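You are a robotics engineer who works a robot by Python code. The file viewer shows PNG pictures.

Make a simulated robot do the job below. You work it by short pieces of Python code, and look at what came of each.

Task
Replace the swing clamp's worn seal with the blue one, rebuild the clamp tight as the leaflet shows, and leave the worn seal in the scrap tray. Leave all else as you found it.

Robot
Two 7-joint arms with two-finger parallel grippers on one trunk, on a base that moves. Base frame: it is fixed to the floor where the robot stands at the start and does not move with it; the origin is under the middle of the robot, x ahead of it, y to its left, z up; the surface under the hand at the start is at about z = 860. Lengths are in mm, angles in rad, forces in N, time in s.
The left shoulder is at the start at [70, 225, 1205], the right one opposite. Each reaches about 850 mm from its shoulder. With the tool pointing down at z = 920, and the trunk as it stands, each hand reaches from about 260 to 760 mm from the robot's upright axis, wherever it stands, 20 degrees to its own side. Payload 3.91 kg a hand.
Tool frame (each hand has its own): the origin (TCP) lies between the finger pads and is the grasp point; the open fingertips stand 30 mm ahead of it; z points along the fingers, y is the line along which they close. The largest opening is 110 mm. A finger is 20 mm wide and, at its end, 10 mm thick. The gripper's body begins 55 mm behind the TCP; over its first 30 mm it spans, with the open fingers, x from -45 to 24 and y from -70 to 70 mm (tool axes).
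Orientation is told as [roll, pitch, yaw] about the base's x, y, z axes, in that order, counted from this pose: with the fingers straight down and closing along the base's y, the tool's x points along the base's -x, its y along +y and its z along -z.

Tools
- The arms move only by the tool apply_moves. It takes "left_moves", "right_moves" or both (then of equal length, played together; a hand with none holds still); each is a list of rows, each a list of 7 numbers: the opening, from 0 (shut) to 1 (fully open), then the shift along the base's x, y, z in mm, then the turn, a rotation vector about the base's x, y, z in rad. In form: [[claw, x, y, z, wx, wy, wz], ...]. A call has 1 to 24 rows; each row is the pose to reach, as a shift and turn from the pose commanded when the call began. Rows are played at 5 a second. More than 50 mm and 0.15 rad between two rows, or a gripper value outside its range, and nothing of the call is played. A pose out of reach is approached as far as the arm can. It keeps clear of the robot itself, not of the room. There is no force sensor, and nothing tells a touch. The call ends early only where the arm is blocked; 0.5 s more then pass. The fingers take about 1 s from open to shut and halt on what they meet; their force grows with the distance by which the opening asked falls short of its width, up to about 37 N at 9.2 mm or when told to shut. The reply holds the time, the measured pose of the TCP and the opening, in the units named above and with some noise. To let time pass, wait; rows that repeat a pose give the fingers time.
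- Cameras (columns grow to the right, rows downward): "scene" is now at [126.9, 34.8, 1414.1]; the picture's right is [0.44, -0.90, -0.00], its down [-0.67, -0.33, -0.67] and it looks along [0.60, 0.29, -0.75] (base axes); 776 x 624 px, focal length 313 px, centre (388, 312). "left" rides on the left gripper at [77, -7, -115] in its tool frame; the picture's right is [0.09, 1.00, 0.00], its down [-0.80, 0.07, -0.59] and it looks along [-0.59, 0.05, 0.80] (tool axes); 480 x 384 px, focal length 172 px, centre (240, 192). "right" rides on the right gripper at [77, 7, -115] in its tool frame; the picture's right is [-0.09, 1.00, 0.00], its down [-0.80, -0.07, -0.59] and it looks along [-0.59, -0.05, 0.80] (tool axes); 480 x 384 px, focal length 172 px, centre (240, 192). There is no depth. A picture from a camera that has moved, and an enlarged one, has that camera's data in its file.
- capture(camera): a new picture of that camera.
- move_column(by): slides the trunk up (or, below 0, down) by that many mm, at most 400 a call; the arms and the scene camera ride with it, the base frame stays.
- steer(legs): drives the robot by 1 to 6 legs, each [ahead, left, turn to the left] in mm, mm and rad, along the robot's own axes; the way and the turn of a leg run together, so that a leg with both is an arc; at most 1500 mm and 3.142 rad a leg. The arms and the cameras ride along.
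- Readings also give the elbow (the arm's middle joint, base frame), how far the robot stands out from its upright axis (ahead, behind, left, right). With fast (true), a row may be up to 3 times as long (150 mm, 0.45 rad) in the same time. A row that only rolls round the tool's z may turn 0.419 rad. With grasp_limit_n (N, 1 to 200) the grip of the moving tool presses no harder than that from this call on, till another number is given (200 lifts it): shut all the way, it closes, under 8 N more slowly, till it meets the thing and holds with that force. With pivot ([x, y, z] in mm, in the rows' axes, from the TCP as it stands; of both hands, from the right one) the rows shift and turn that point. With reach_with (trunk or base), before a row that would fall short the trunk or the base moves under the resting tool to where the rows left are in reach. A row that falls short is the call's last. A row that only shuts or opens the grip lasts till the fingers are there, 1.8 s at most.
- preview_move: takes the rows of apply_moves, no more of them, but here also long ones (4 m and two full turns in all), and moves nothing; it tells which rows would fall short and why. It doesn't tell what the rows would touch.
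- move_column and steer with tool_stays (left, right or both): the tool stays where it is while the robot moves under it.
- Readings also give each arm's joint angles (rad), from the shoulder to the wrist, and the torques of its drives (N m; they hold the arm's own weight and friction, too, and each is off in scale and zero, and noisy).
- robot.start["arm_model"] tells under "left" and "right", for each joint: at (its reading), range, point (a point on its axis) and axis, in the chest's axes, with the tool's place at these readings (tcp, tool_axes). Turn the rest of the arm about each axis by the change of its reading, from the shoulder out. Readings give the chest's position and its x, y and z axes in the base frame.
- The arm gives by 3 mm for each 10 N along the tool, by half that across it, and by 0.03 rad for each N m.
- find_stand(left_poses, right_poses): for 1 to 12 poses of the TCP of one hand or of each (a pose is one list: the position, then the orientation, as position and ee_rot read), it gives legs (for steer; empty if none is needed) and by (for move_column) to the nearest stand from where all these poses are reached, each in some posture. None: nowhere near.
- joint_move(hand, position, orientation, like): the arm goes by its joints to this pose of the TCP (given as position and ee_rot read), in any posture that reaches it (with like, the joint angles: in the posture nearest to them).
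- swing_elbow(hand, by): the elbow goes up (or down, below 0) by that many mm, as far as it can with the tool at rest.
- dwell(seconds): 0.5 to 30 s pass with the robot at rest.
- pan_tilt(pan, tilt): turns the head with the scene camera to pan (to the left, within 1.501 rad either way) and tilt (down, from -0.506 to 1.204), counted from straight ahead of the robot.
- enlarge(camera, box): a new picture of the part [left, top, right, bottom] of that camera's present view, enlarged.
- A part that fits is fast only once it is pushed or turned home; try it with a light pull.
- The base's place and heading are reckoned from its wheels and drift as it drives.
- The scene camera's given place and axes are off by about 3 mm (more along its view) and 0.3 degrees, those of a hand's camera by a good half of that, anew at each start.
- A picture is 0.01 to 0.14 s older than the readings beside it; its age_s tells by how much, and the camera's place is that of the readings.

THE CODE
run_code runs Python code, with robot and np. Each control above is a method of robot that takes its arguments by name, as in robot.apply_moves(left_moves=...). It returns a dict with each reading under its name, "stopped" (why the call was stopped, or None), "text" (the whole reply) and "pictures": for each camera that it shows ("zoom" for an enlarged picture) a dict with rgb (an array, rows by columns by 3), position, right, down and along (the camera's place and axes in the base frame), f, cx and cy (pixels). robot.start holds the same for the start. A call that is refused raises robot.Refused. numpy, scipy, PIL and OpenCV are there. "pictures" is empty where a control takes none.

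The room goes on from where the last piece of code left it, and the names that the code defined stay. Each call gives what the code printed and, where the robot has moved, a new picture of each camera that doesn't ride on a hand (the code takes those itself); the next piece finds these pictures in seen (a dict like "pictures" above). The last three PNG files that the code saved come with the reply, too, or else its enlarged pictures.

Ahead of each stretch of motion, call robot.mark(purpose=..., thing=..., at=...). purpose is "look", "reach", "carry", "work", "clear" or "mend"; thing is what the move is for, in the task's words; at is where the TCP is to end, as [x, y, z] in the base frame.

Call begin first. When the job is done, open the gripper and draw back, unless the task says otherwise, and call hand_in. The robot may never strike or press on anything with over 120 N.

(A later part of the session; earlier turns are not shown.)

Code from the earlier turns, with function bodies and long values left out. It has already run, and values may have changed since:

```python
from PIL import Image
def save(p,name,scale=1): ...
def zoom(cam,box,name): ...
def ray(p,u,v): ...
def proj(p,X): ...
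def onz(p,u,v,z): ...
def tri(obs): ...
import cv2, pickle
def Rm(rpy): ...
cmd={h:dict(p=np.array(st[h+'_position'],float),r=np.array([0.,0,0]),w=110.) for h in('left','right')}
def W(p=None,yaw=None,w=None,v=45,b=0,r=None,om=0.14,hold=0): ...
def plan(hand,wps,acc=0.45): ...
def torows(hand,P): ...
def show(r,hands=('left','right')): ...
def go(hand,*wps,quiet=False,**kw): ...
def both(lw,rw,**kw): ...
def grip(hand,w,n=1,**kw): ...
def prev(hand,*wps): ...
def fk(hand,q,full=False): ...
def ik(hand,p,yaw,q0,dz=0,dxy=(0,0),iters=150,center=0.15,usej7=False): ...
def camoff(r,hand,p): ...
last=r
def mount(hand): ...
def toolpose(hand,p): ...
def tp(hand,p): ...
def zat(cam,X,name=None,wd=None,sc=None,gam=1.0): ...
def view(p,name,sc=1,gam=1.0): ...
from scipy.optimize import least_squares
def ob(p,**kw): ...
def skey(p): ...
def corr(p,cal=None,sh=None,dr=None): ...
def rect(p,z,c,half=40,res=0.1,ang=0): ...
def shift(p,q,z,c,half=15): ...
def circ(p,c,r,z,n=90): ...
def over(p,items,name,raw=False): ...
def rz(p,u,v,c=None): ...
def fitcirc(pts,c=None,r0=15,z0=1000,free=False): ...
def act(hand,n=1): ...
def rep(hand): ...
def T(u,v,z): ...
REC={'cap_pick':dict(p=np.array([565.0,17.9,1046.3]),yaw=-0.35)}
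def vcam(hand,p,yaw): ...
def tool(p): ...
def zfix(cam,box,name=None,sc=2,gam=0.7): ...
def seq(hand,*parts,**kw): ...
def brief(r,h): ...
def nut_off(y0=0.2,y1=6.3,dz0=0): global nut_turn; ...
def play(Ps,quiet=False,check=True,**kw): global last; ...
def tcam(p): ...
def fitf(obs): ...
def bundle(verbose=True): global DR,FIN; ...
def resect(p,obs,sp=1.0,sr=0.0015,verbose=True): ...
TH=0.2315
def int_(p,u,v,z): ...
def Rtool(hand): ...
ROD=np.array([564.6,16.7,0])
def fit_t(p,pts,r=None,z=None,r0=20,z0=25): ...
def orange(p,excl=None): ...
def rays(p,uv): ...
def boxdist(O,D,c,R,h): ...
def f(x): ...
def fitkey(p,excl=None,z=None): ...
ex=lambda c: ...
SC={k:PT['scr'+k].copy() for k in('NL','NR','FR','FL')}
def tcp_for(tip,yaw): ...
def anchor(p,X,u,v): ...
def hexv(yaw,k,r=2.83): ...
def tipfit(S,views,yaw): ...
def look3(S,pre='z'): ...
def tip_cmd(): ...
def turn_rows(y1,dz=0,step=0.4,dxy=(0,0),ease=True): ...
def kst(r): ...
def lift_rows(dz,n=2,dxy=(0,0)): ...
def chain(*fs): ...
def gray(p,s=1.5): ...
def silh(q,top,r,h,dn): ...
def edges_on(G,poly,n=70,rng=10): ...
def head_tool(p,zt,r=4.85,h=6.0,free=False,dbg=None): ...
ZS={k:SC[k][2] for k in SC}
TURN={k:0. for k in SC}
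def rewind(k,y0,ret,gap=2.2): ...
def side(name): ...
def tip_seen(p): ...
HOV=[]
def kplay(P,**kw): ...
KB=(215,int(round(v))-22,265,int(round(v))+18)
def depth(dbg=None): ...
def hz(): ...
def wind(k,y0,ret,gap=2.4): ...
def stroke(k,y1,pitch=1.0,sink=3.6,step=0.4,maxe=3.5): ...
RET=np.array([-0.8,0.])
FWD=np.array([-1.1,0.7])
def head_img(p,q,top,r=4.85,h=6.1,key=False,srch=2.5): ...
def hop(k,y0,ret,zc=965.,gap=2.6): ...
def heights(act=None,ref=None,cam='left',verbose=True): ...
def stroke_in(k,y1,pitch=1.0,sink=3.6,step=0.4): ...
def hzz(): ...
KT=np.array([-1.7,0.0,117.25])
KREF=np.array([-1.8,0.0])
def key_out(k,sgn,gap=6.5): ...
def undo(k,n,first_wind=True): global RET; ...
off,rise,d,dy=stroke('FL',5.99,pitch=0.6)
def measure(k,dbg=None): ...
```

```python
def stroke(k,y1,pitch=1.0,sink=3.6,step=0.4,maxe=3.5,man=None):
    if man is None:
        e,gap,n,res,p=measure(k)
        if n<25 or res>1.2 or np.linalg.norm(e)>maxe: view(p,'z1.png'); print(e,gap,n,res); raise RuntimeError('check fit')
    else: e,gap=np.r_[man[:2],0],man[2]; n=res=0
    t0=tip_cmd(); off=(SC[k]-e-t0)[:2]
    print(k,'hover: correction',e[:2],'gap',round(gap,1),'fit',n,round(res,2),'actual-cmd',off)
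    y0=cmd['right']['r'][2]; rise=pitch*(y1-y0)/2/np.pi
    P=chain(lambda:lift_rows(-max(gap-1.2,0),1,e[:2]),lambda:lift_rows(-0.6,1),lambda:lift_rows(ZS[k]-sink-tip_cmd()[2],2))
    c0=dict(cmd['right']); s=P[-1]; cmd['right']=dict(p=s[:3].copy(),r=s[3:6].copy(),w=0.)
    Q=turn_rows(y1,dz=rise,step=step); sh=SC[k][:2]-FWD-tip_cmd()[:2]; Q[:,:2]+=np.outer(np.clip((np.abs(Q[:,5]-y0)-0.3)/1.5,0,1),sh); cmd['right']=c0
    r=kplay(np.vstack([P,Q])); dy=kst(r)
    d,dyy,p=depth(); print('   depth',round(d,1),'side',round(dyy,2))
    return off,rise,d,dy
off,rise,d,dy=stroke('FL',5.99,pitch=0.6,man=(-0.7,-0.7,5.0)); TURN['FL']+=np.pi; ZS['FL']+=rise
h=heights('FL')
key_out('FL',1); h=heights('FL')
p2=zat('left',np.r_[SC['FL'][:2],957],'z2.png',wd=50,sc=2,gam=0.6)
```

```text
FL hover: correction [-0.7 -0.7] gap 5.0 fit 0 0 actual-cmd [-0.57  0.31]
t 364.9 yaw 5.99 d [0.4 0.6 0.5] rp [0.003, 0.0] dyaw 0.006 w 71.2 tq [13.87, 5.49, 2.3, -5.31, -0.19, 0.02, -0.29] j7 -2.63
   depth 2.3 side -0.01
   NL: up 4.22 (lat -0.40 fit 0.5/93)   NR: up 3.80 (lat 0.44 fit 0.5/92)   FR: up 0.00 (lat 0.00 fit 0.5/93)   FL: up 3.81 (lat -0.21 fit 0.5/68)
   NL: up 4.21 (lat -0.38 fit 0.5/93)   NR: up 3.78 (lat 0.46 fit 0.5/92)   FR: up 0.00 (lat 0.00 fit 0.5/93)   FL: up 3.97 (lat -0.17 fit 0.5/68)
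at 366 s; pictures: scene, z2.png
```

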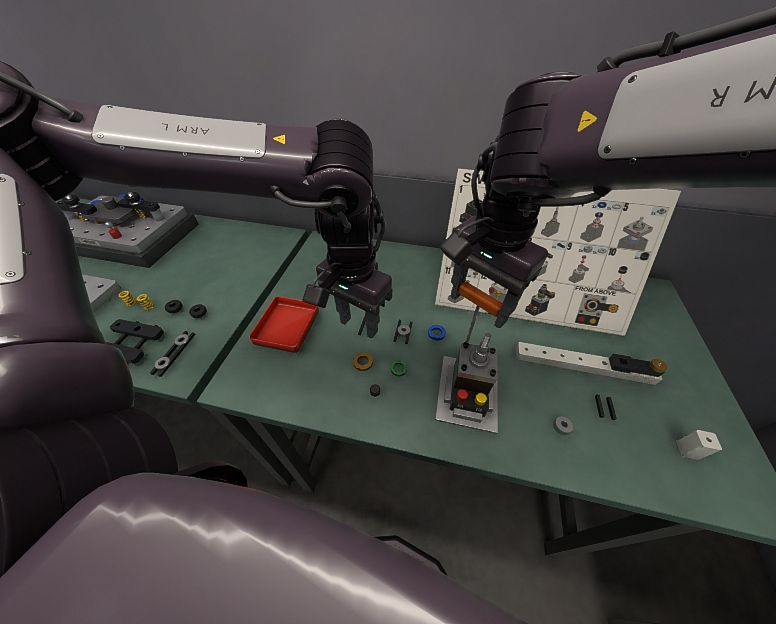

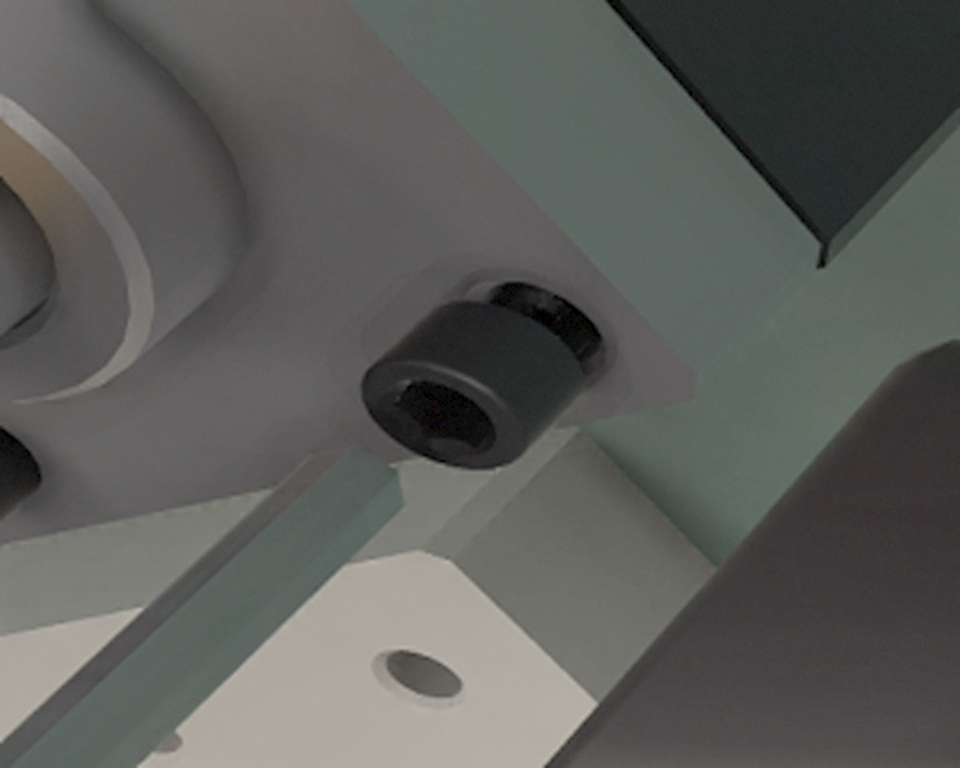

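```python
ZS['FL']=SC['FL'][2]+3.95
k='FR'
robot.mark(purpose='work',thing='cover screw, with the hex key',at=[float(v) for v in tcp_for(np.r_[SC[k][:2],952.3],5.99)])
r=hop(k,0.70,RET,zc=966,gap=5.5); kst(r)
def heights(act=None,ref=None,cam='left',verbose=True):
    out={}
    for k in SC:
        top=np.r_[SC[k][:2],ZS[k]]; p=zat(cam,top,wd=80 if cam=='left' else 65,sc=2 if cam=='left' else 1.5,gam=0.6); q=corr(p,sh=np.zeros(6))
        out[k]=head_img(p,q,top,key=(k==act),srch=3.5)
    ref=ref or [k for k in SC if k!=act and ZS[k]<955.6] or [k for k in SC if k!=act]; d0=np.mean([out[k][0] for k in ref],0); res={}
    for k,(d,up,e,n) in out.items():
        dz=(d-d0)@up/(up@up); lat=np.cross(d-d0,up)/(up@up); res[k]=ZS[k]+dz
        if verbose: print(f'   {k}: up {res[k]-SC[k][2]:.2f} (lat {lat:.2f} fit {e:.1f}/{n})',end='')
    if verbose: print()
    return res
h=heights('FR')
undo('FR',4,first_wind=False); print(ZS,TURN,hzz())
p2=zat('left',np.r_[SC['FR'][:2],957],'z1.png',wd=60,sc=2,gam=0.6)
```

```text
(fast rows)
t 369.2 yaw 0.7 d [-1.7  0.9 -0.1] rp [-0.002, 0.005] dyaw 0.002 w 71.2 tq [16.2, 2.4, 6.3, -4.48, -0.2, -0.17, -0.29] j7 2.211
   NL: up 4.06 (lat -0.38 fit 0.0/93)   NR: up 3.64 (lat 0.45 fit 0.5/92)   FR: up -0.19 (lat 0.02 fit 0.5/70)   FL: up 3.82 (lat -0.12 fit 0.5/91)
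FR hover: correction [0.46 0.35] gap 4.9 fit 56 0.46 actual-cmd [-1.74 -0.74]
t 373.4 yaw 5.99 d [-0.   2.  -1.1] rp [-0.003, -0.004] dyaw 0.007 w 71.2 tq [13.86, 3.19, 2.9, -5.2, 0.14, 0.09, -0.28] j7 -2.719
   depth 1.9 side -0.03
   NL: up 4.06 (lat -0.38 fit 0.5/92)   NR: up 3.65 (lat 0.45 fit 0.5/92)   FR: up 0.44 (lat 0.04 fit 0.5/70)   FL: up 3.81 (lat -0.11 fit 0.5/92)
look
{'NL': np.float64(959.2846045188196), 'NR': np.float64(958.8366263755257), 'FR': np.float64(955.8003147545082), 'FL': np.float64(959.1474391336985)} {'NL': np.float64(26.154), 'NR': 30.770000000000003, 'FR': 5.236, 'FL': 29.321592653589793} 8.74
at 373 s; pictures: scene, z1.png
```

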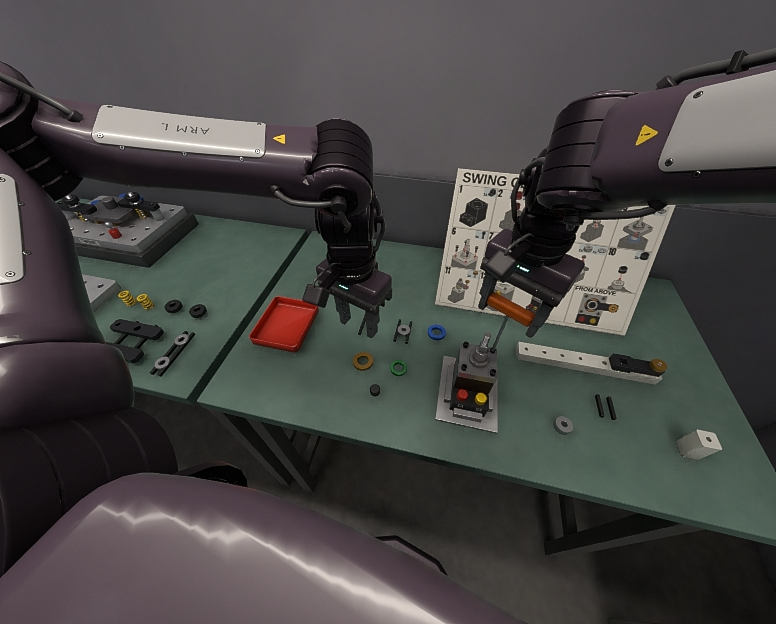

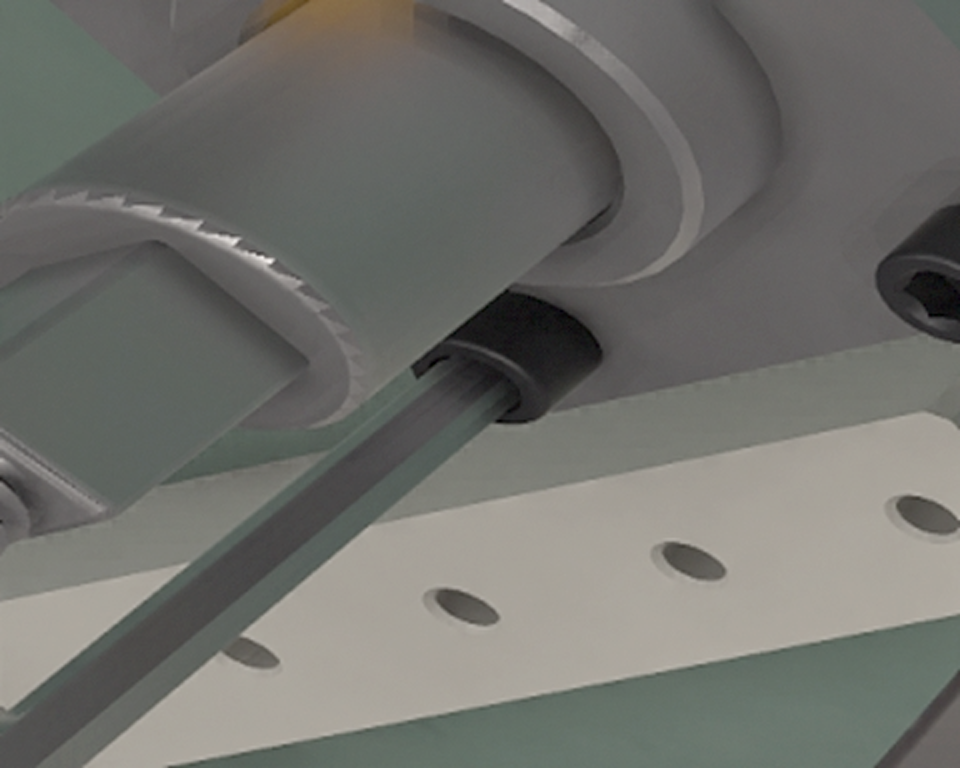

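```python
print([j['range'] for j in robot.start['arm_model']['right']['joints']] if 'joints' in robot.start['arm_model']['right'] else robot.start['arm_model']['right'])
def pvrows(P): return robot.preview_move(right_moves=torows('right',P))['text']
for y in (6.2,6.3,6.4,6.5): print(y,pvrows(turn_rows(y))[:200])
for y in (0.2,0.05,-0.1,-0.2): print(y,pvrows(turn_rows(y))[:200])
```

```text
{'at': [-0.54192, 2.55097, 0.78802, 1.81252, -1.29713, 0.75136, 2.56267], 'range': [[-1.15192, 2.96706], [-0.40143, 2.56563], [-2.56563, 2.56563], [0.03491, 2.51327], [-1.46608, 1.46608], [-2.00713, 2.00713], [-3.00197, 3.00197]], 'point': [[64.8, -155.1, 0.5], [64.8, -225.1, 0.5], [103.1, -275.3, 64.7], [208.5, -380.4, 214.0], [415.2, -187.5, 173.0], [458.5, -215.5, 118.6], [459.0, -215.5, 63.6]], 'axis': [[0.0, -1.0, -0.0001], [-0.8589, -0.0001, 0.5121], [0.4253, -0.5569, 0.7134], [-0.4078, 0.5857, 0.7004], [0.6063, -0.3998, 0.6874], [0.547, 0.8371, 0.0044], [0.0078, 0.0001, -1.0]], 'slides': [False, False, False, False, False, False, False], 'tcp': [460.0, -215.5, -71.4], 'tool_axes': [[-1.0, -0.0002, -0.0078], [-0.0002, 1.0, 0.0001], [0.0078, 0.0001, -1.0]]}
6.2 every row is in reach
6.3 every row is in reach
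6.4 every row is in reach
6.5 every row is in reach
0.2 every row is in reach
0.05 every row is in reach
-0.1 every row is in reach
-0.2 every row is in reach
at 373 s; pictures: scene
```

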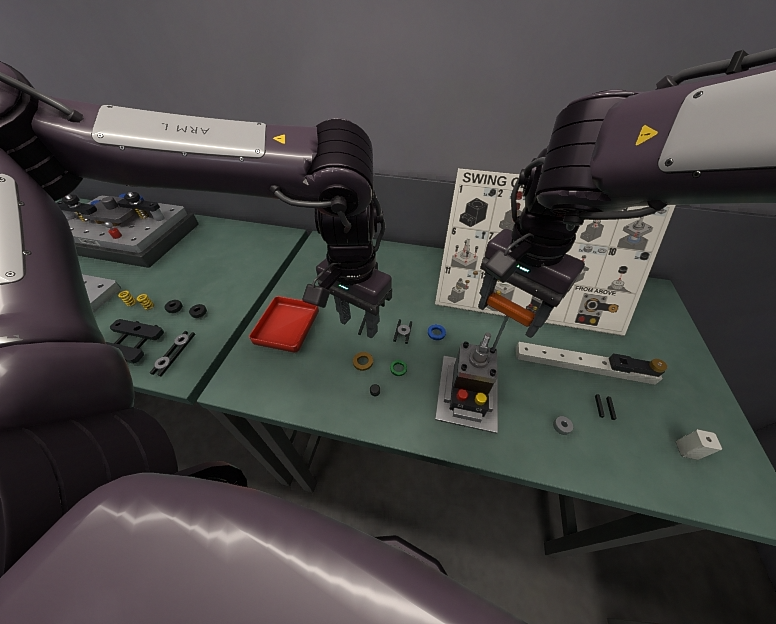

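```python
def undo2(k,y0,y1,sink=3.8):
    global RET
    key_out(k,1); wind(k,y0,RET,gap=5.5)
    off,rise,d,dy=stroke(k,y1,sink=sink); RET=0.5*RET+0.5*off; TURN[k]+=y1-y0-0.05
    z0=ZS[k]; ZS[k]+=rise; h=heights(k); h[k]+=0.19; ZS[k]=0.5*h[k]+0.5*ZS[k] if abs(h[k]-ZS[k])<0.5 else h[k]
    return h[k]-z0,d
for y0,y1 in ((0.70,6.25),(-0.08,6.25),(0.96,6.25),(0.96,6.25)):
    up,d=undo2('FR',y0,y1)
    if up<0.4 or d<1.5: print('look'); break
print(ZS,TURN,hzz())
p2=zat('left',np.r_[SC['FR'][:2],957],'z1.png',wd=60,sc=2,gam=0.6)
```

```text
FR hover: correction [0.33 0.03] gap 5.1 fit 56 0.36 actual-cmd [-1.84 -0.59]
t 381.9 yaw 6.25 d [-0.1  0.1 -0.5] rp [0.001, -0.008] dyaw 0.003 w 71.2 tq [13.73, 4.19, 2.02, -5.04, -0.19, -0.01, -0.24] j7 -2.871
   depth 1.7 side -0.03
   NL: up 4.06 (lat -0.38 fit 0.5/92)   NR: up 3.65 (lat 0.46 fit 0.5/92)   FR: up 0.12 (lat 1.13 fit 0.6/52)   FL: up 3.81 (lat -0.12 fit 0.5/92)
look
{'NL': np.float64(959.2846045188196), 'NR': np.float64(958.8366263755257), 'FR': np.float64(955.4726719014865), 'FL': np.float64(959.1474391336985)} {'NL': np.float64(26.154), 'NR': 30.770000000000003, 'FR': 10.736, 'FL': 29.321592653589793} 8.77
at 382 s; pictures: scene, z1.png
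```

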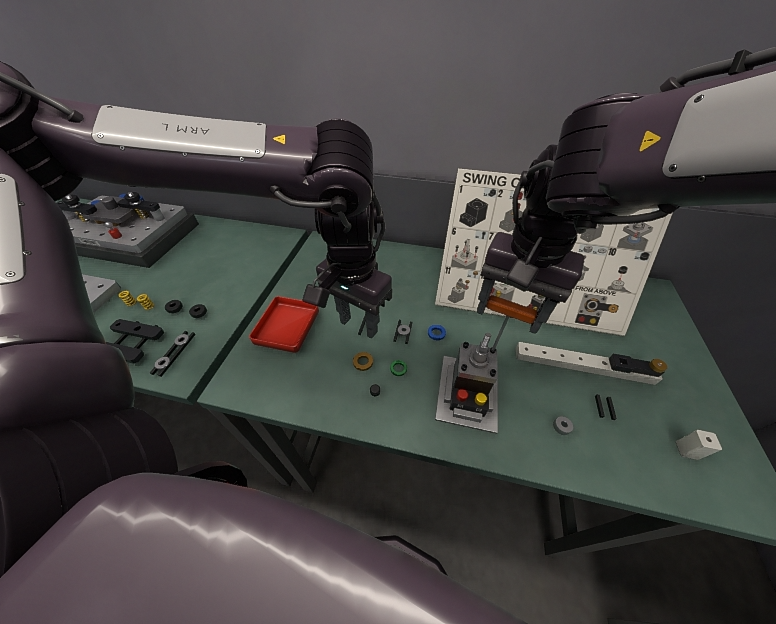

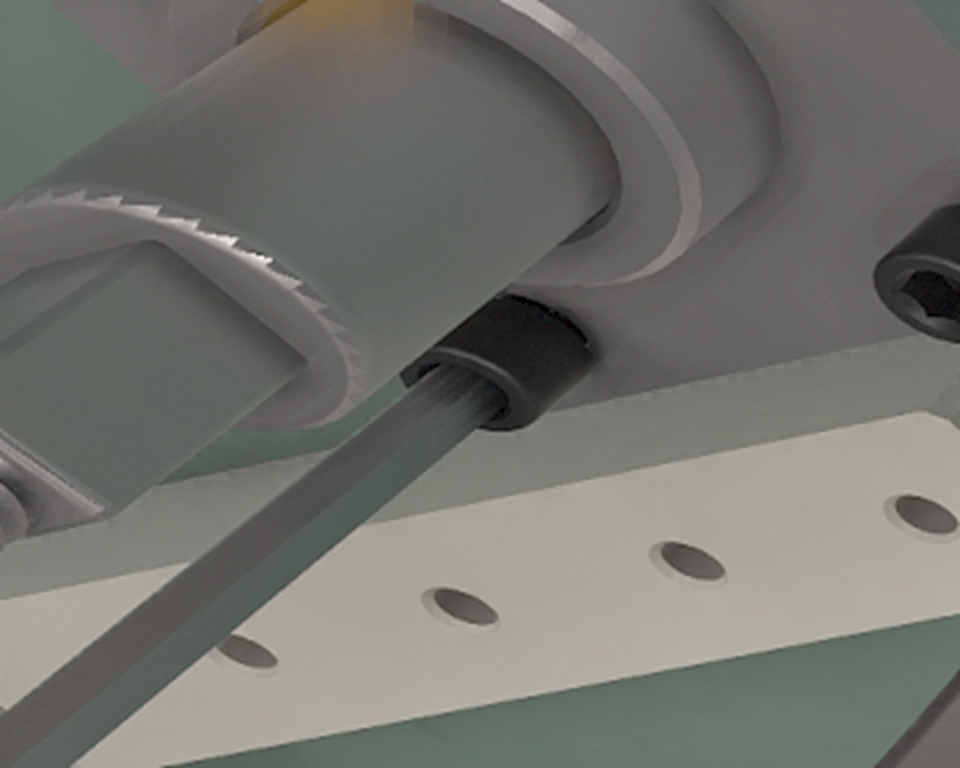

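```python
ZS['FR']=SC['FR'][2]+1.5
def shot(k,wd=40): return zat('left',np.r_[SC[k][:2],955.],wd=wd,sc=1,gam=0.6)['rgb']
ims=[shot('FR')]
def undo3(k,y0,y1,sink=3.6,pitch=1.0):
    global RET
    key_out(k,1); wind(k,y0,RET,gap=5.5)
    off,rise,d,dy=stroke(k,y1,sink=sink,pitch=pitch); RET=0.5*RET+0.5*off; TURN[k]+=y1-y0-0.05; ZS[k]+=rise
    ims.append(shot(k)); return d
try:
    for y0,y1 in ((-0.08,6.25),(0.96,6.25),(0.96,6.25)):
        d=undo3('FR',y0,y1)
        if d<1.3: print('look'); break
finally:
    ims+= [ims[-1]*0]*(4-len(ims)); Image.fromarray(np.vstack([np.hstack(ims[:2]),np.hstack(ims[2:4])])).save('z1.png')
print(ZS,TURN,hzz())
```

```text
FR hover: correction [-0.49 -0.56] gap 4.6 fit 55 0.43 actual-cmd [-1.18 -0.01]
t 391.4 yaw 6.25 d [-1.1  0.5  0.3] rp [0.002, -0.006] dyaw 0.005 w 71.2 tq [12.91, 4.12, 2.67, -5.18, -0.25, 0.32, -0.22] j7 -2.93
   depth 1.7 side -0.03
FR hover: correction [-0.64  0.97] gap 4.7 fit 48 0.54 actual-cmd [-0.79 -1.27]
t 400.0 yaw 6.25 d [0.  0.8 0. ] rp [0.001, -0.007] dyaw 0.008 w 71.2 tq [13.57, 3.23, 2.04, -4.96, -0.05, 0.02, -0.27] j7 -2.902
   depth 1.5 side -0.05
FR hover: correction [-0.38 -0.88] gap 5.3 fit 43 0.46 actual-cmd [-0.73  0.1 ]
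t 408.6 yaw 6.25 d [-0.3  0.4  0.4] rp [0.001, -0.002] dyaw -0.001 w 71.2 tq [12.82, 4.02, 2.09, -5.63, -0.25, 0.07, -0.19] j7 -2.904
   depth 1.4 side -0.03
{'NL': np.float64(959.2846045188196), 'NR': np.float64(958.8366263755257), 'FR': np.float64(959.3493653960486), 'FL': np.float64(959.1474391336985)} {'NL': np.float64(26.154), 'NR': 30.770000000000003, 'FR': 27.496000000000002, 'FL': 29.321592653589793} 8.91
at 409 s; pictures: scene, z1.png
```

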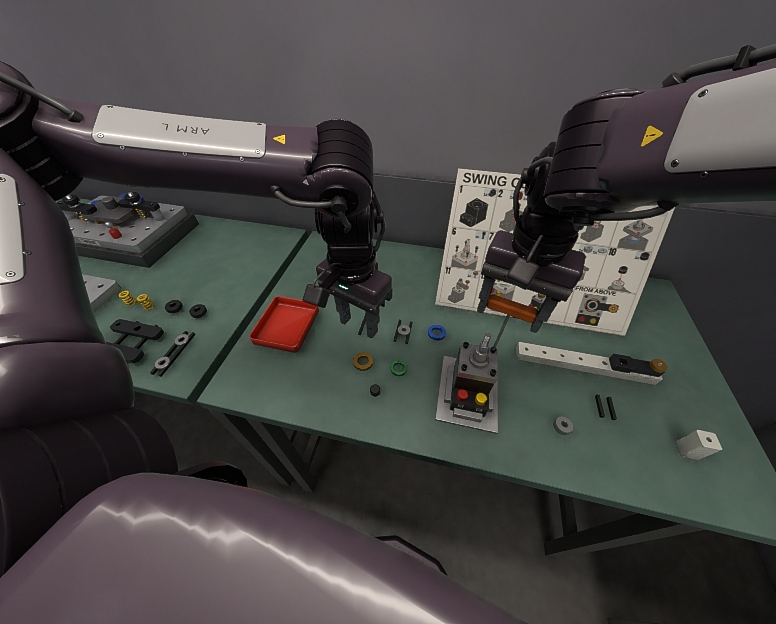

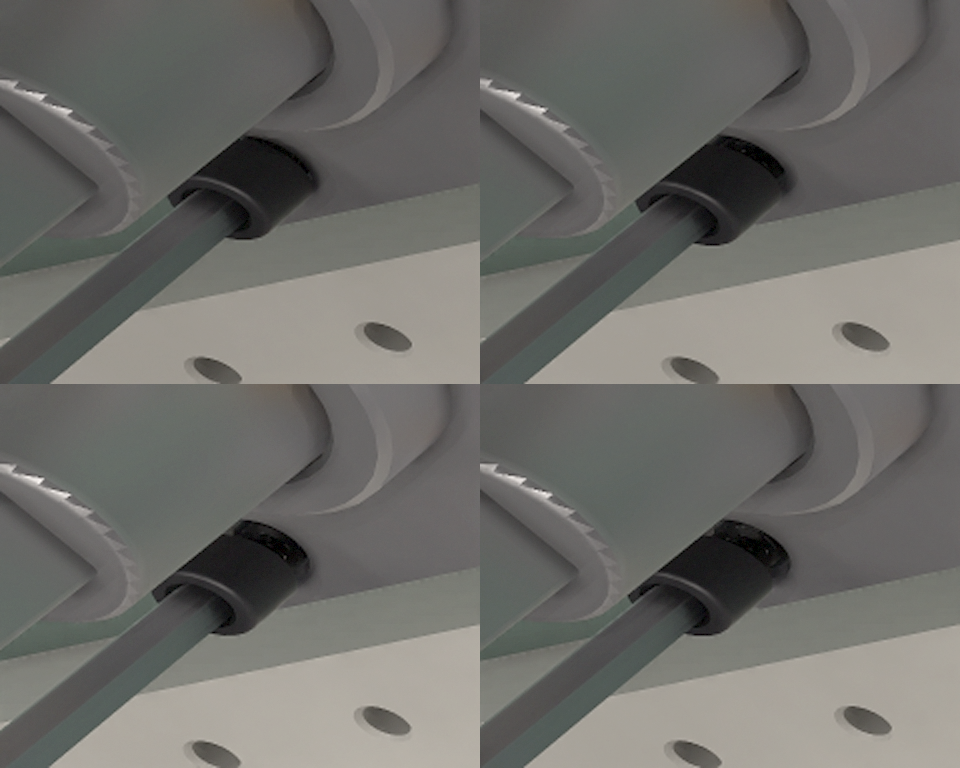

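```python
ZS['FR']=SC['FR'][2]+3.9
a=zat('left',np.r_[SC['FR'][:2],957.],wd=30,sc=1,gam=0.6)['rgb']; a2=zat('scene',np.r_[SC['FR'][:2],957.],wd=30,sc=480/776,gam=0.6)['rgb']
try: key_out('FR',1)
except RuntimeError as e_: print(e_)
b=zat('left',np.r_[SC['FR'][:2],957.],wd=30,sc=1,gam=0.6)['rgb']; b2=zat('scene',np.r_[SC['FR'][:2],957.],wd=30,sc=480/776,gam=0.6)['rgb']
Image.fromarray(np.vstack([np.hstack([a,b]),np.hstack([a2,b2])])).save('z1.png')
p=zfix('right',KB,'z2.png',gam=0.6); print(tip_seen(p),hzz(),hz())
h=heights('FR')
p3=zat('scene',np.r_[ROD[:2],950],'z3.png',wd=90,sc=1.25,gam=0.6)
```

```text
(array([0.43, 0.04]), np.float32(32.636738)) 8.93 (array([-1.58,  0.28,  9.07]), np.float64(0.071))
   NL: up 4.07 (lat -0.37 fit 0.4/92)   NR: up 3.62 (lat 0.48 fit 0.5/92)   FR: up 1.73 (lat 1.18 fit 0.5/45)   FL: up 3.83 (lat -0.16 fit 0.4/91)
at 410 s; pictures: scene, z1.png, z2.png, z3.png
```

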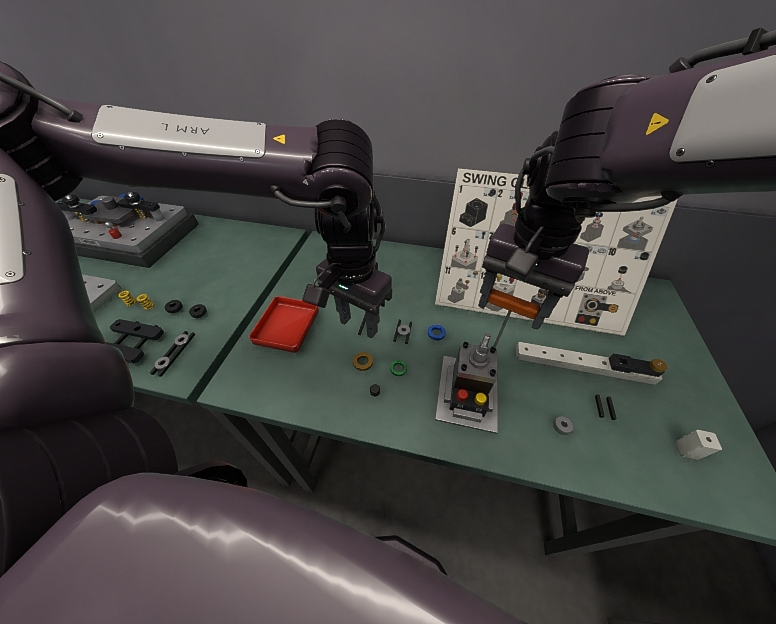

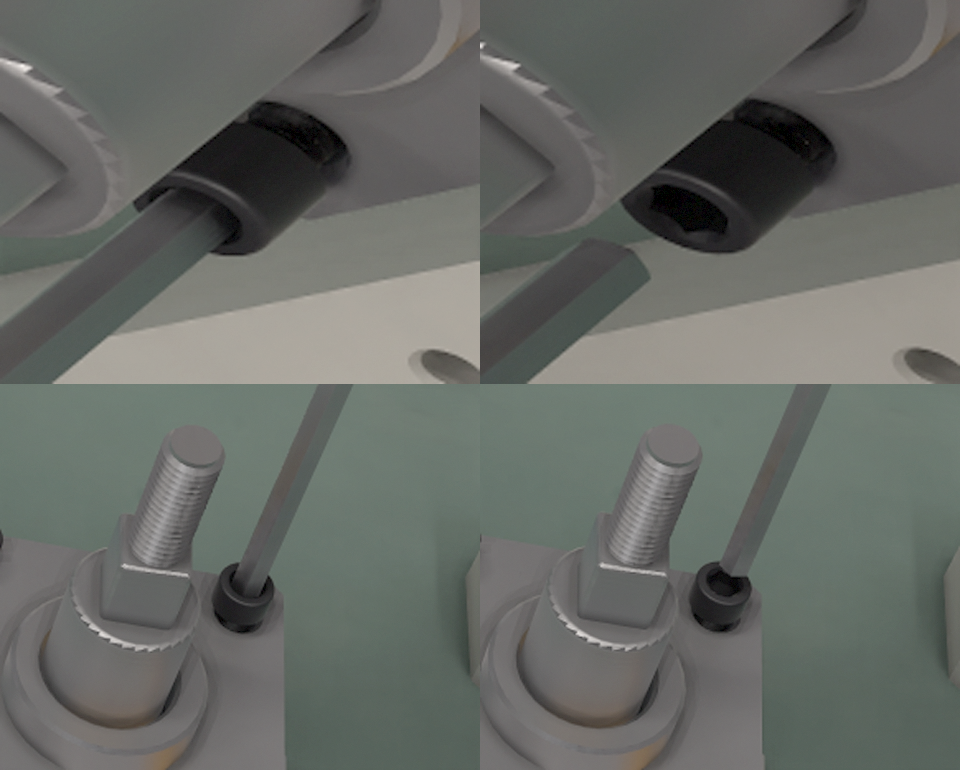

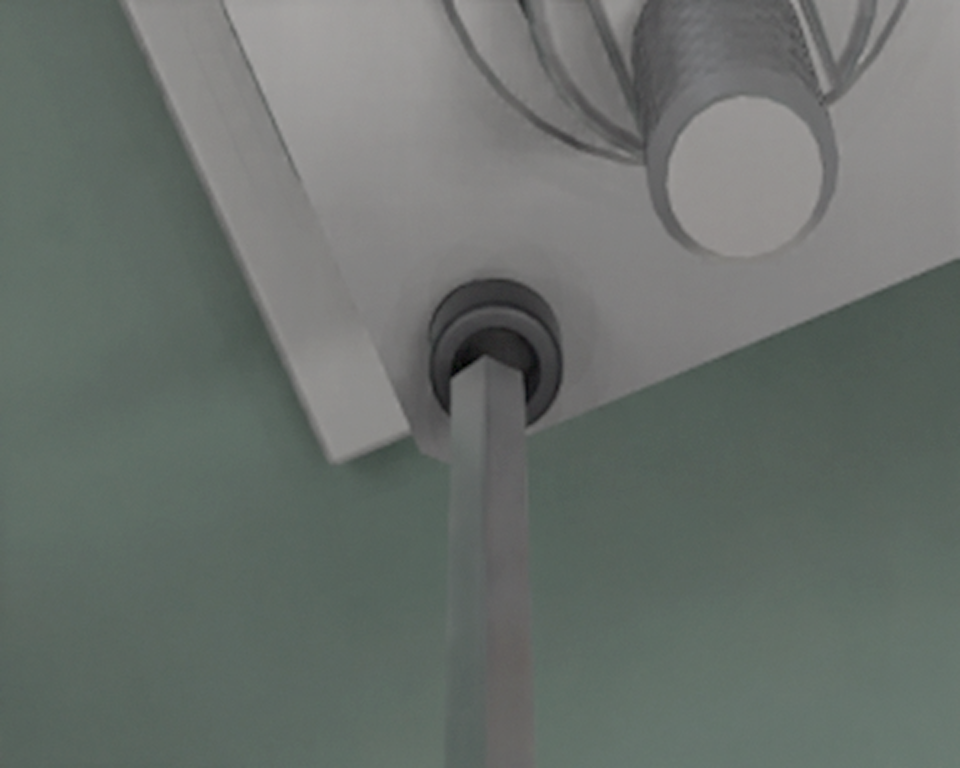

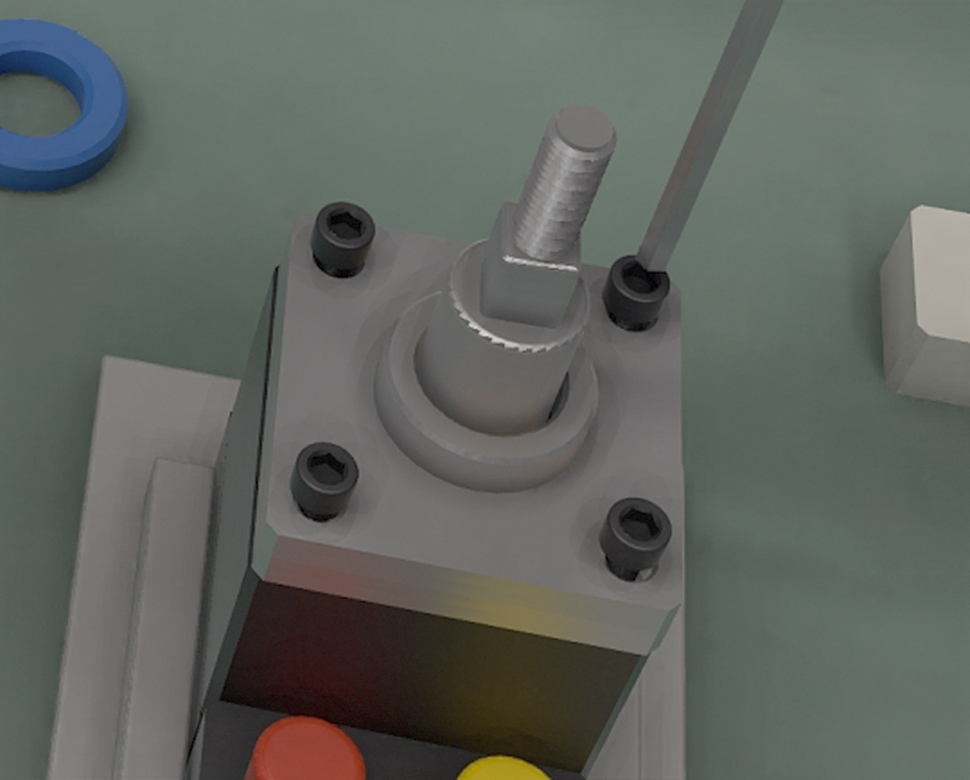

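```python
h=heights('FR',cam='scene')
def reg(A,B,box,rng=22):
    x0,y0,x1,y1=box; g=lambda I:cv2.resize(cv2.cvtColor(I,cv2.COLOR_RGB2GRAY),None,fx=4,fy=4,interpolation=cv2.INTER_CUBIC).astype(np.float32)
    a=g(A)[4*y0:4*y1,4*x0:4*x1]; b=g(B)[4*(y0-rng):4*(y1+rng),4*(x0-rng):4*(x1+rng)]
    m=cv2.matchTemplate(b,a,cv2.TM_CCOEFF_NORMED); j=np.unravel_index(m.argmax(),m.shape); return np.array([j[1]/4-rng,j[0]/4-rng]),round(float(m.max()),2)
pz=zat('left',np.r_[SC['FR'][:2],955.],wd=40,sc=1); upv=proj(pz,np.r_[SC['FR'][:2],958.])-proj(pz,np.r_[SC['FR'][:2],957.]); print(upv)
for I in ims[1:]:
    d1,q1=reg(ims[0],I,(235,200,275,245),rng=30); d2,q2=reg(ims[0],I,(350,310,420,360),rng=10); d3,q3=reg(ims[0],I,(330,60,410,130),rng=10)
    d=d1-d3; print(d1,q1,d2,d3,'rise',round(d@upv/(upv@upv),2),'lat',round(np.cross(d,upv)/(upv@upv),2))
print(reg(a,b,(232,205,290,258)),reg(a,b,(330,30,440,100)),reg(a,b,(405,340,450,370),rng=10))
```

```text
NL: up 3.47 (lat -0.25 fit 0.5/89)   NR: up 4.41 (lat 0.40 fit 0.5/91)   FR: up 3.43 (lat 0.29 fit 0.5/62)   FL: up 3.66 (lat -0.05 fit 0.5/91)
[-7.57  6.32]
[-12.   6.] 1.0 [-2.5  0. ] [-4.5  -0.75] rise 1.02 lat 0.04
[-15.5   11.75] 0.99 [-0.75  0.  ] [-1.75  0.  ] rise 1.83 lat 0.02
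[-20.75  12.  ] 0.99 [-0.25 -0.25] [-0.25 -0.25] rise 2.39 lat -0.38
(array([ 7.5 , -2.25]), 0.99) (array([ 6.75, -2.25]), 0.99) (array([ 3.75, -1.75]), 0.99)
at 410 s; pictures: 1009_zoom.png, 1011_zoom.png, 1013_zoom.png
```

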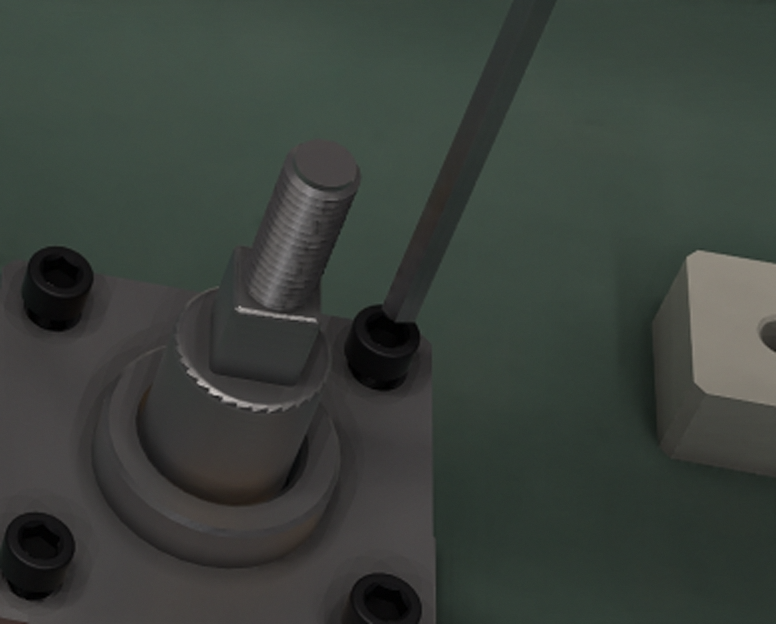

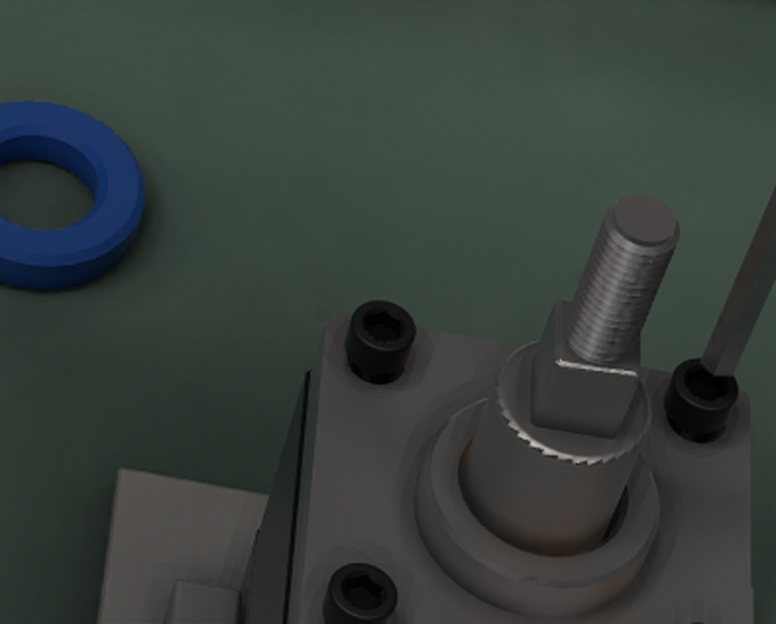

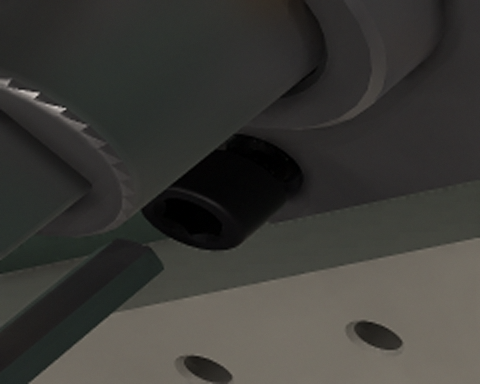

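```python
KT=np.array([-1.42,0.03,117.75]); KREF=np.array([-1.52,0.03])
def fplan(hand,wps,om=0.3,acc=0.45):
    """like plan, but turns of up to om a row while travelling (to be played with fast=True)"""
    wps=[dict(w_,om=om) for w_ in wps]; return plan(hand,wps,acc)
HOLE=np.array([611.05,-351.75,909.3]); YK=0.233+np.pi
goal=tcp_for(HOLE+[1.0,0,9],YK); c=cmd['right']['p']
robot.mark(purpose='carry',thing='hex key',at=[float(v) for v in tcp_for(HOLE+[0,0,-43.5],YK)])
P=fplan('right',[W(c+[2,-6,10],yaw=6.1,b=8,v=30),W(goal+[0,0,32],yaw=YK,b=28),W(goal,v=20)])
print(len(P),np.abs(np.diff(P,axis=0)).max(0))
r=play({'right':P},fast=True); rep('right')
p=zfix('right',(205,108,275,164),'z1.png',gam=0.8); print(tip_seen(zfix('right',KB,gam=0.6)),hzz())
p2=zat('scene',HOLE+[0,0,5],'z2.png',wd=70,sc=1.25)
```

```text
13 [ 1.93 35.24 21.3   0.    0.    0.28  0.  ]
right t 413.4 p [612.7, -351.3, 1036.2] d [-0.7  0.1  0.2] rot [0.0, -0.004, -2.905] w 71.2 
   q [2.321, 0.806, -2.395, 1.576, -1.339, 0.489, -1.19] tq [15.53, -6.03, 7.68, -2.73, -0.12, -0.17, -0.2]
right cam-TCP [ 613.   -351.8  1035.36] minus cmd [-0.43 -0.41 -0.69] rp [ 0.4 -6.1] dyaw 5.0
(array([ 0.01, -0.07]), np.float32(21.752289)) 8.56
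at 413 s; pictures: scene, z1.png, z2.png
```

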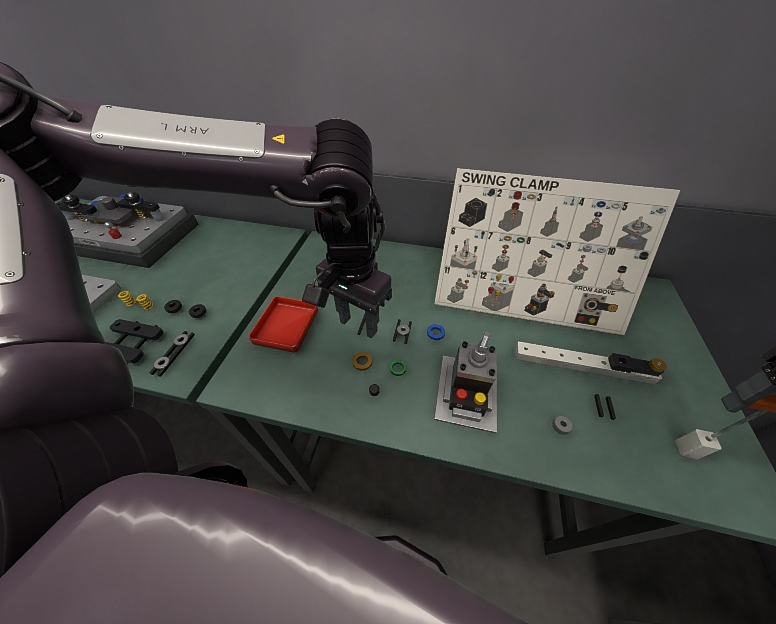

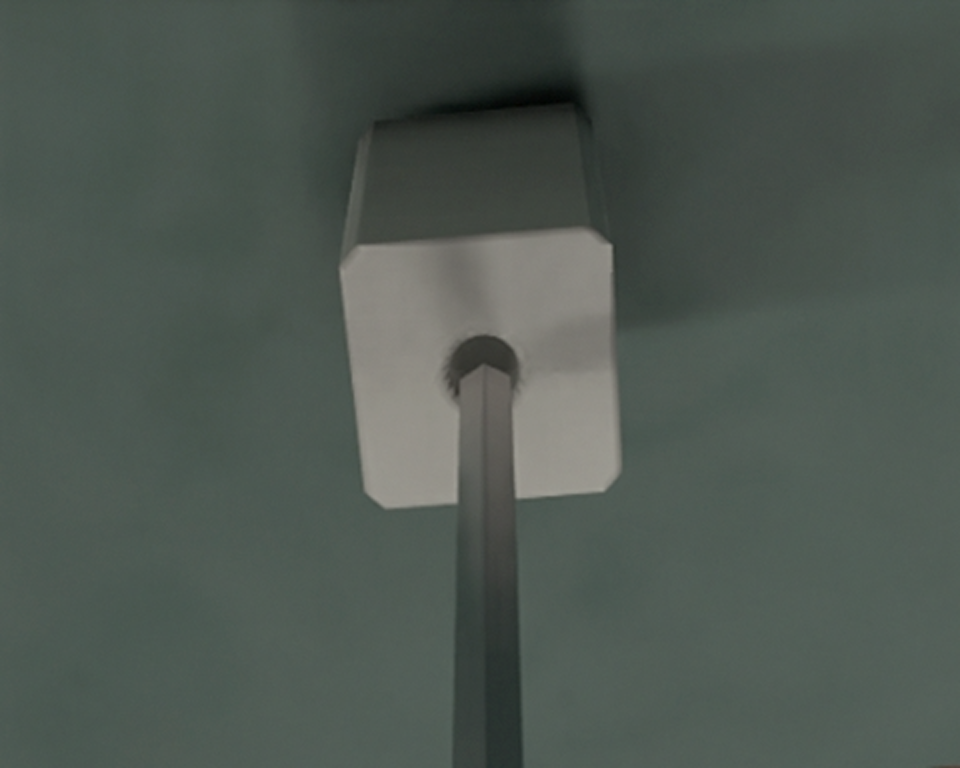

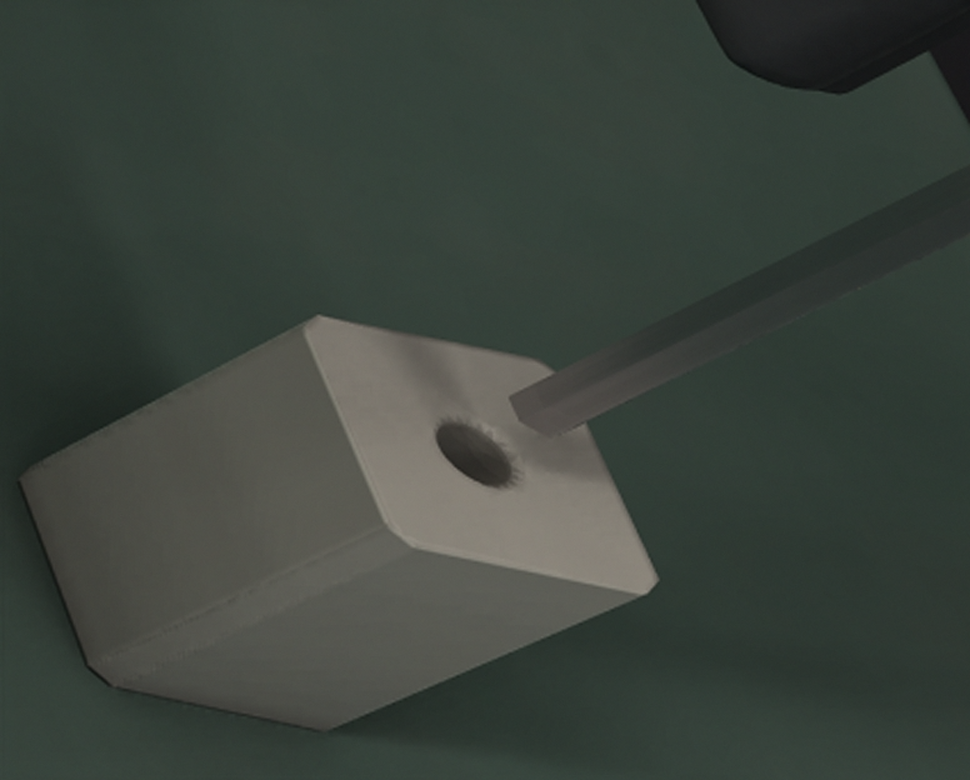

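```python
q=tcam(p); zt=1035.8-909.3
pts=[(482,335),(448,369),(517,368),(458,345),(507,345)]
X=np.array([onz(q,u,v,zt)[:2] for u,v in pts]); s=least_squares(lambda c:np.linalg.norm(X-c[:2],axis=1)-c[2],[0,0,4]); print(s.x,s.fun)
cor=np.array([onz(q,u,v,zt)[:2] for u,v in [(349,256),(599,235),(613,481),(376,501)]]); print(cor.mean(0))
```

```text
[-2.06 -0.42  3.55] [-0.01 -0.   -0.    0.01  0.01]
[-2.31 -0.26]
at 413 s; pictures: none, as the robot has not moved
```

```python
e=Rtool('right')@np.array([-0.7,-0.4,0]); c=cmd['right']['p']; p1=c+[e[0],e[1],0]
r=go('right',W(p1+[0,0,-5],v=6,b=2),W(p1+[0,0,-16],v=8),quiet=True); kst(r)
P_,_=act('right'); dz=(P_[2]+r['right_position'][2])/2-cmd['right']['p'][2]; print(dz)
assert dz<2.5
r=go('right',W([p1[0],p1[1],984.2],v=16),quiet=True); kst(r); print(hzz())
REC['key_put1']=dict(p=cmd['right']['p'].copy(),yaw=YK)
p=zfix('right',(150,90,330,234),'z1.png')
```

```text
t 414.4 yaw 3.37 d [-0.8  2.2 -0.2] rp [0.003, -0.008] dyaw 0.003 w 71.2 tq [15.57, -5.61, 7.34, -2.36, 0.08, -0.09, -0.23] j7 -1.173
0.2012317548617375
t 415.6 yaw 3.37 d [-2.2  0.6 -1.4] rp [0.003, -0.004] dyaw 0.005 w 71.2 tq [15.8, -5.68, 8.76, -2.79, 0.56, 0.07, -0.28] j7 -1.147
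8.69
at 416 s; pictures: scene, z1.png
```

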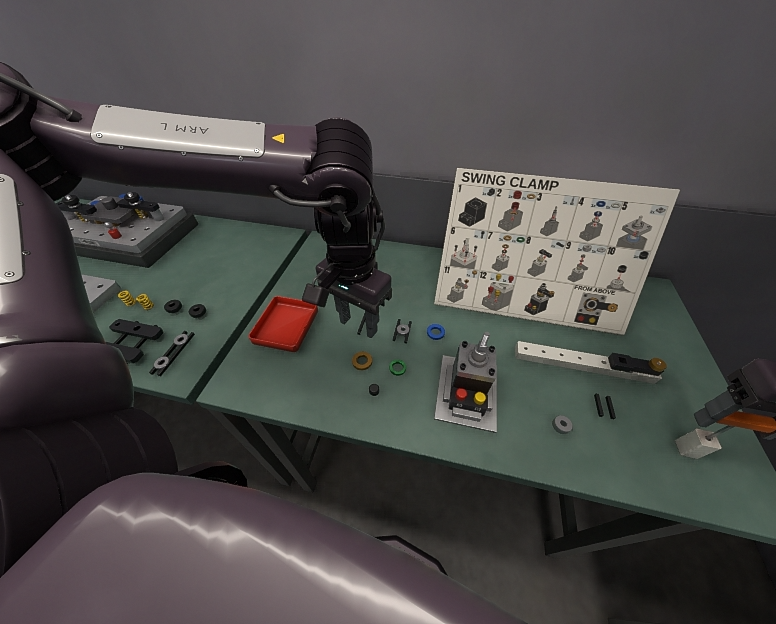

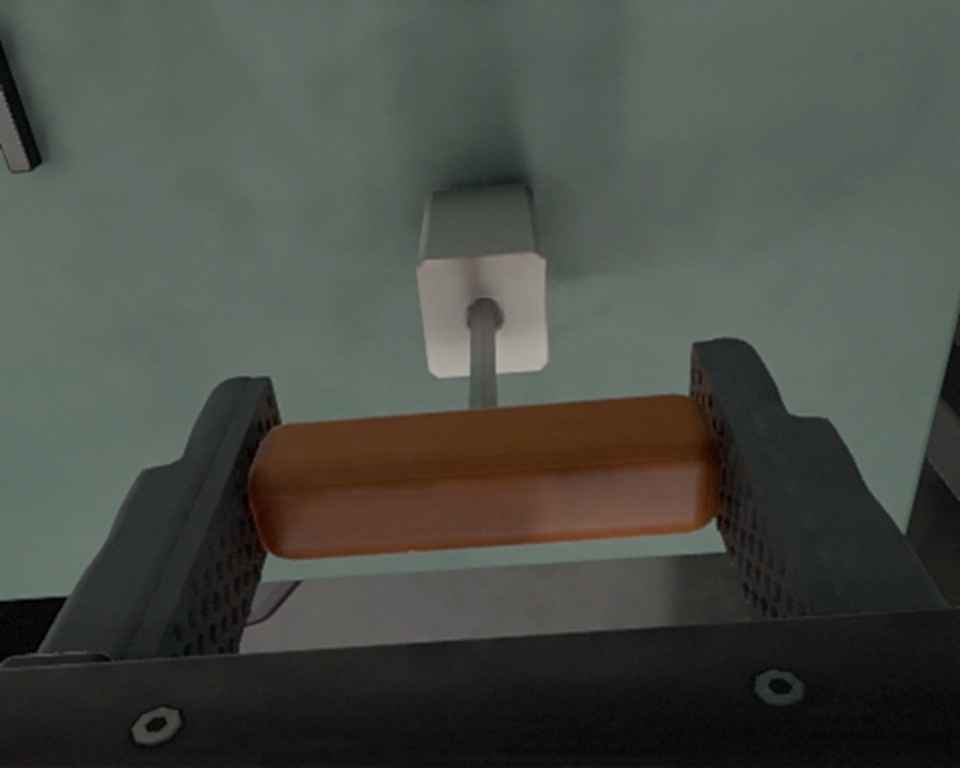

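```python
c=cmd['right']['p'].copy(); YC=TH+np.pi
robot.mark(purpose='clear',thing='hex key',at=[float(c[0]),float(c[1]),1030.])
grip('right',86,quiet=True)
pk=zfix('right',(150,90,330,234),'z3.png'); print(fitkey(pk,ex,z=8.3))
CC=np.mean([SC[k][:2] for k in SC],0); print(CC)
robot.mark(purpose='reach',thing='cover',at=[float(CC[0]),float(CC[1]),971.5])
r=go('right',W([c[0],c[1],1075],b=42,v=30),W([CC[0]+1,CC[1],1078],yaw=YC,w=82,b=14),W([CC[0]+1,CC[1],992],v=28))
rep('right')
p=zfix('right',(160,90,320,218),'z1.png',gam=0.8)
p2=zat('scene',np.r_[CC,960],'z2.png',wd=130,sc=1.25)
```

```text
(array([-6.34,  1.75,  8.83, -0.  , -0.  , -0.  ]), np.float64(0.07309436490842866))
[564.32  17.24]
right t 420.9 p [563.1, 16.7, 990.5] d [-2.2 -0.5 -1.5] rot [-0.002, 0.001, -2.91] w 82.3 
   q [2.094, 0.054, -2.053, 1.583, -1.11, 0.513, -0.281] tq [16.24, 2.14, 6.44, -3.36, -0.12, -0.21, -0.23]
right cam-TCP [563.79  17.79 991.15] minus cmd [-1.53  0.55 -0.85] rp [-2.  -0.4] dyaw 0.2
at 421 s; pictures: scene, z3.png, z1.png, z2.png
```

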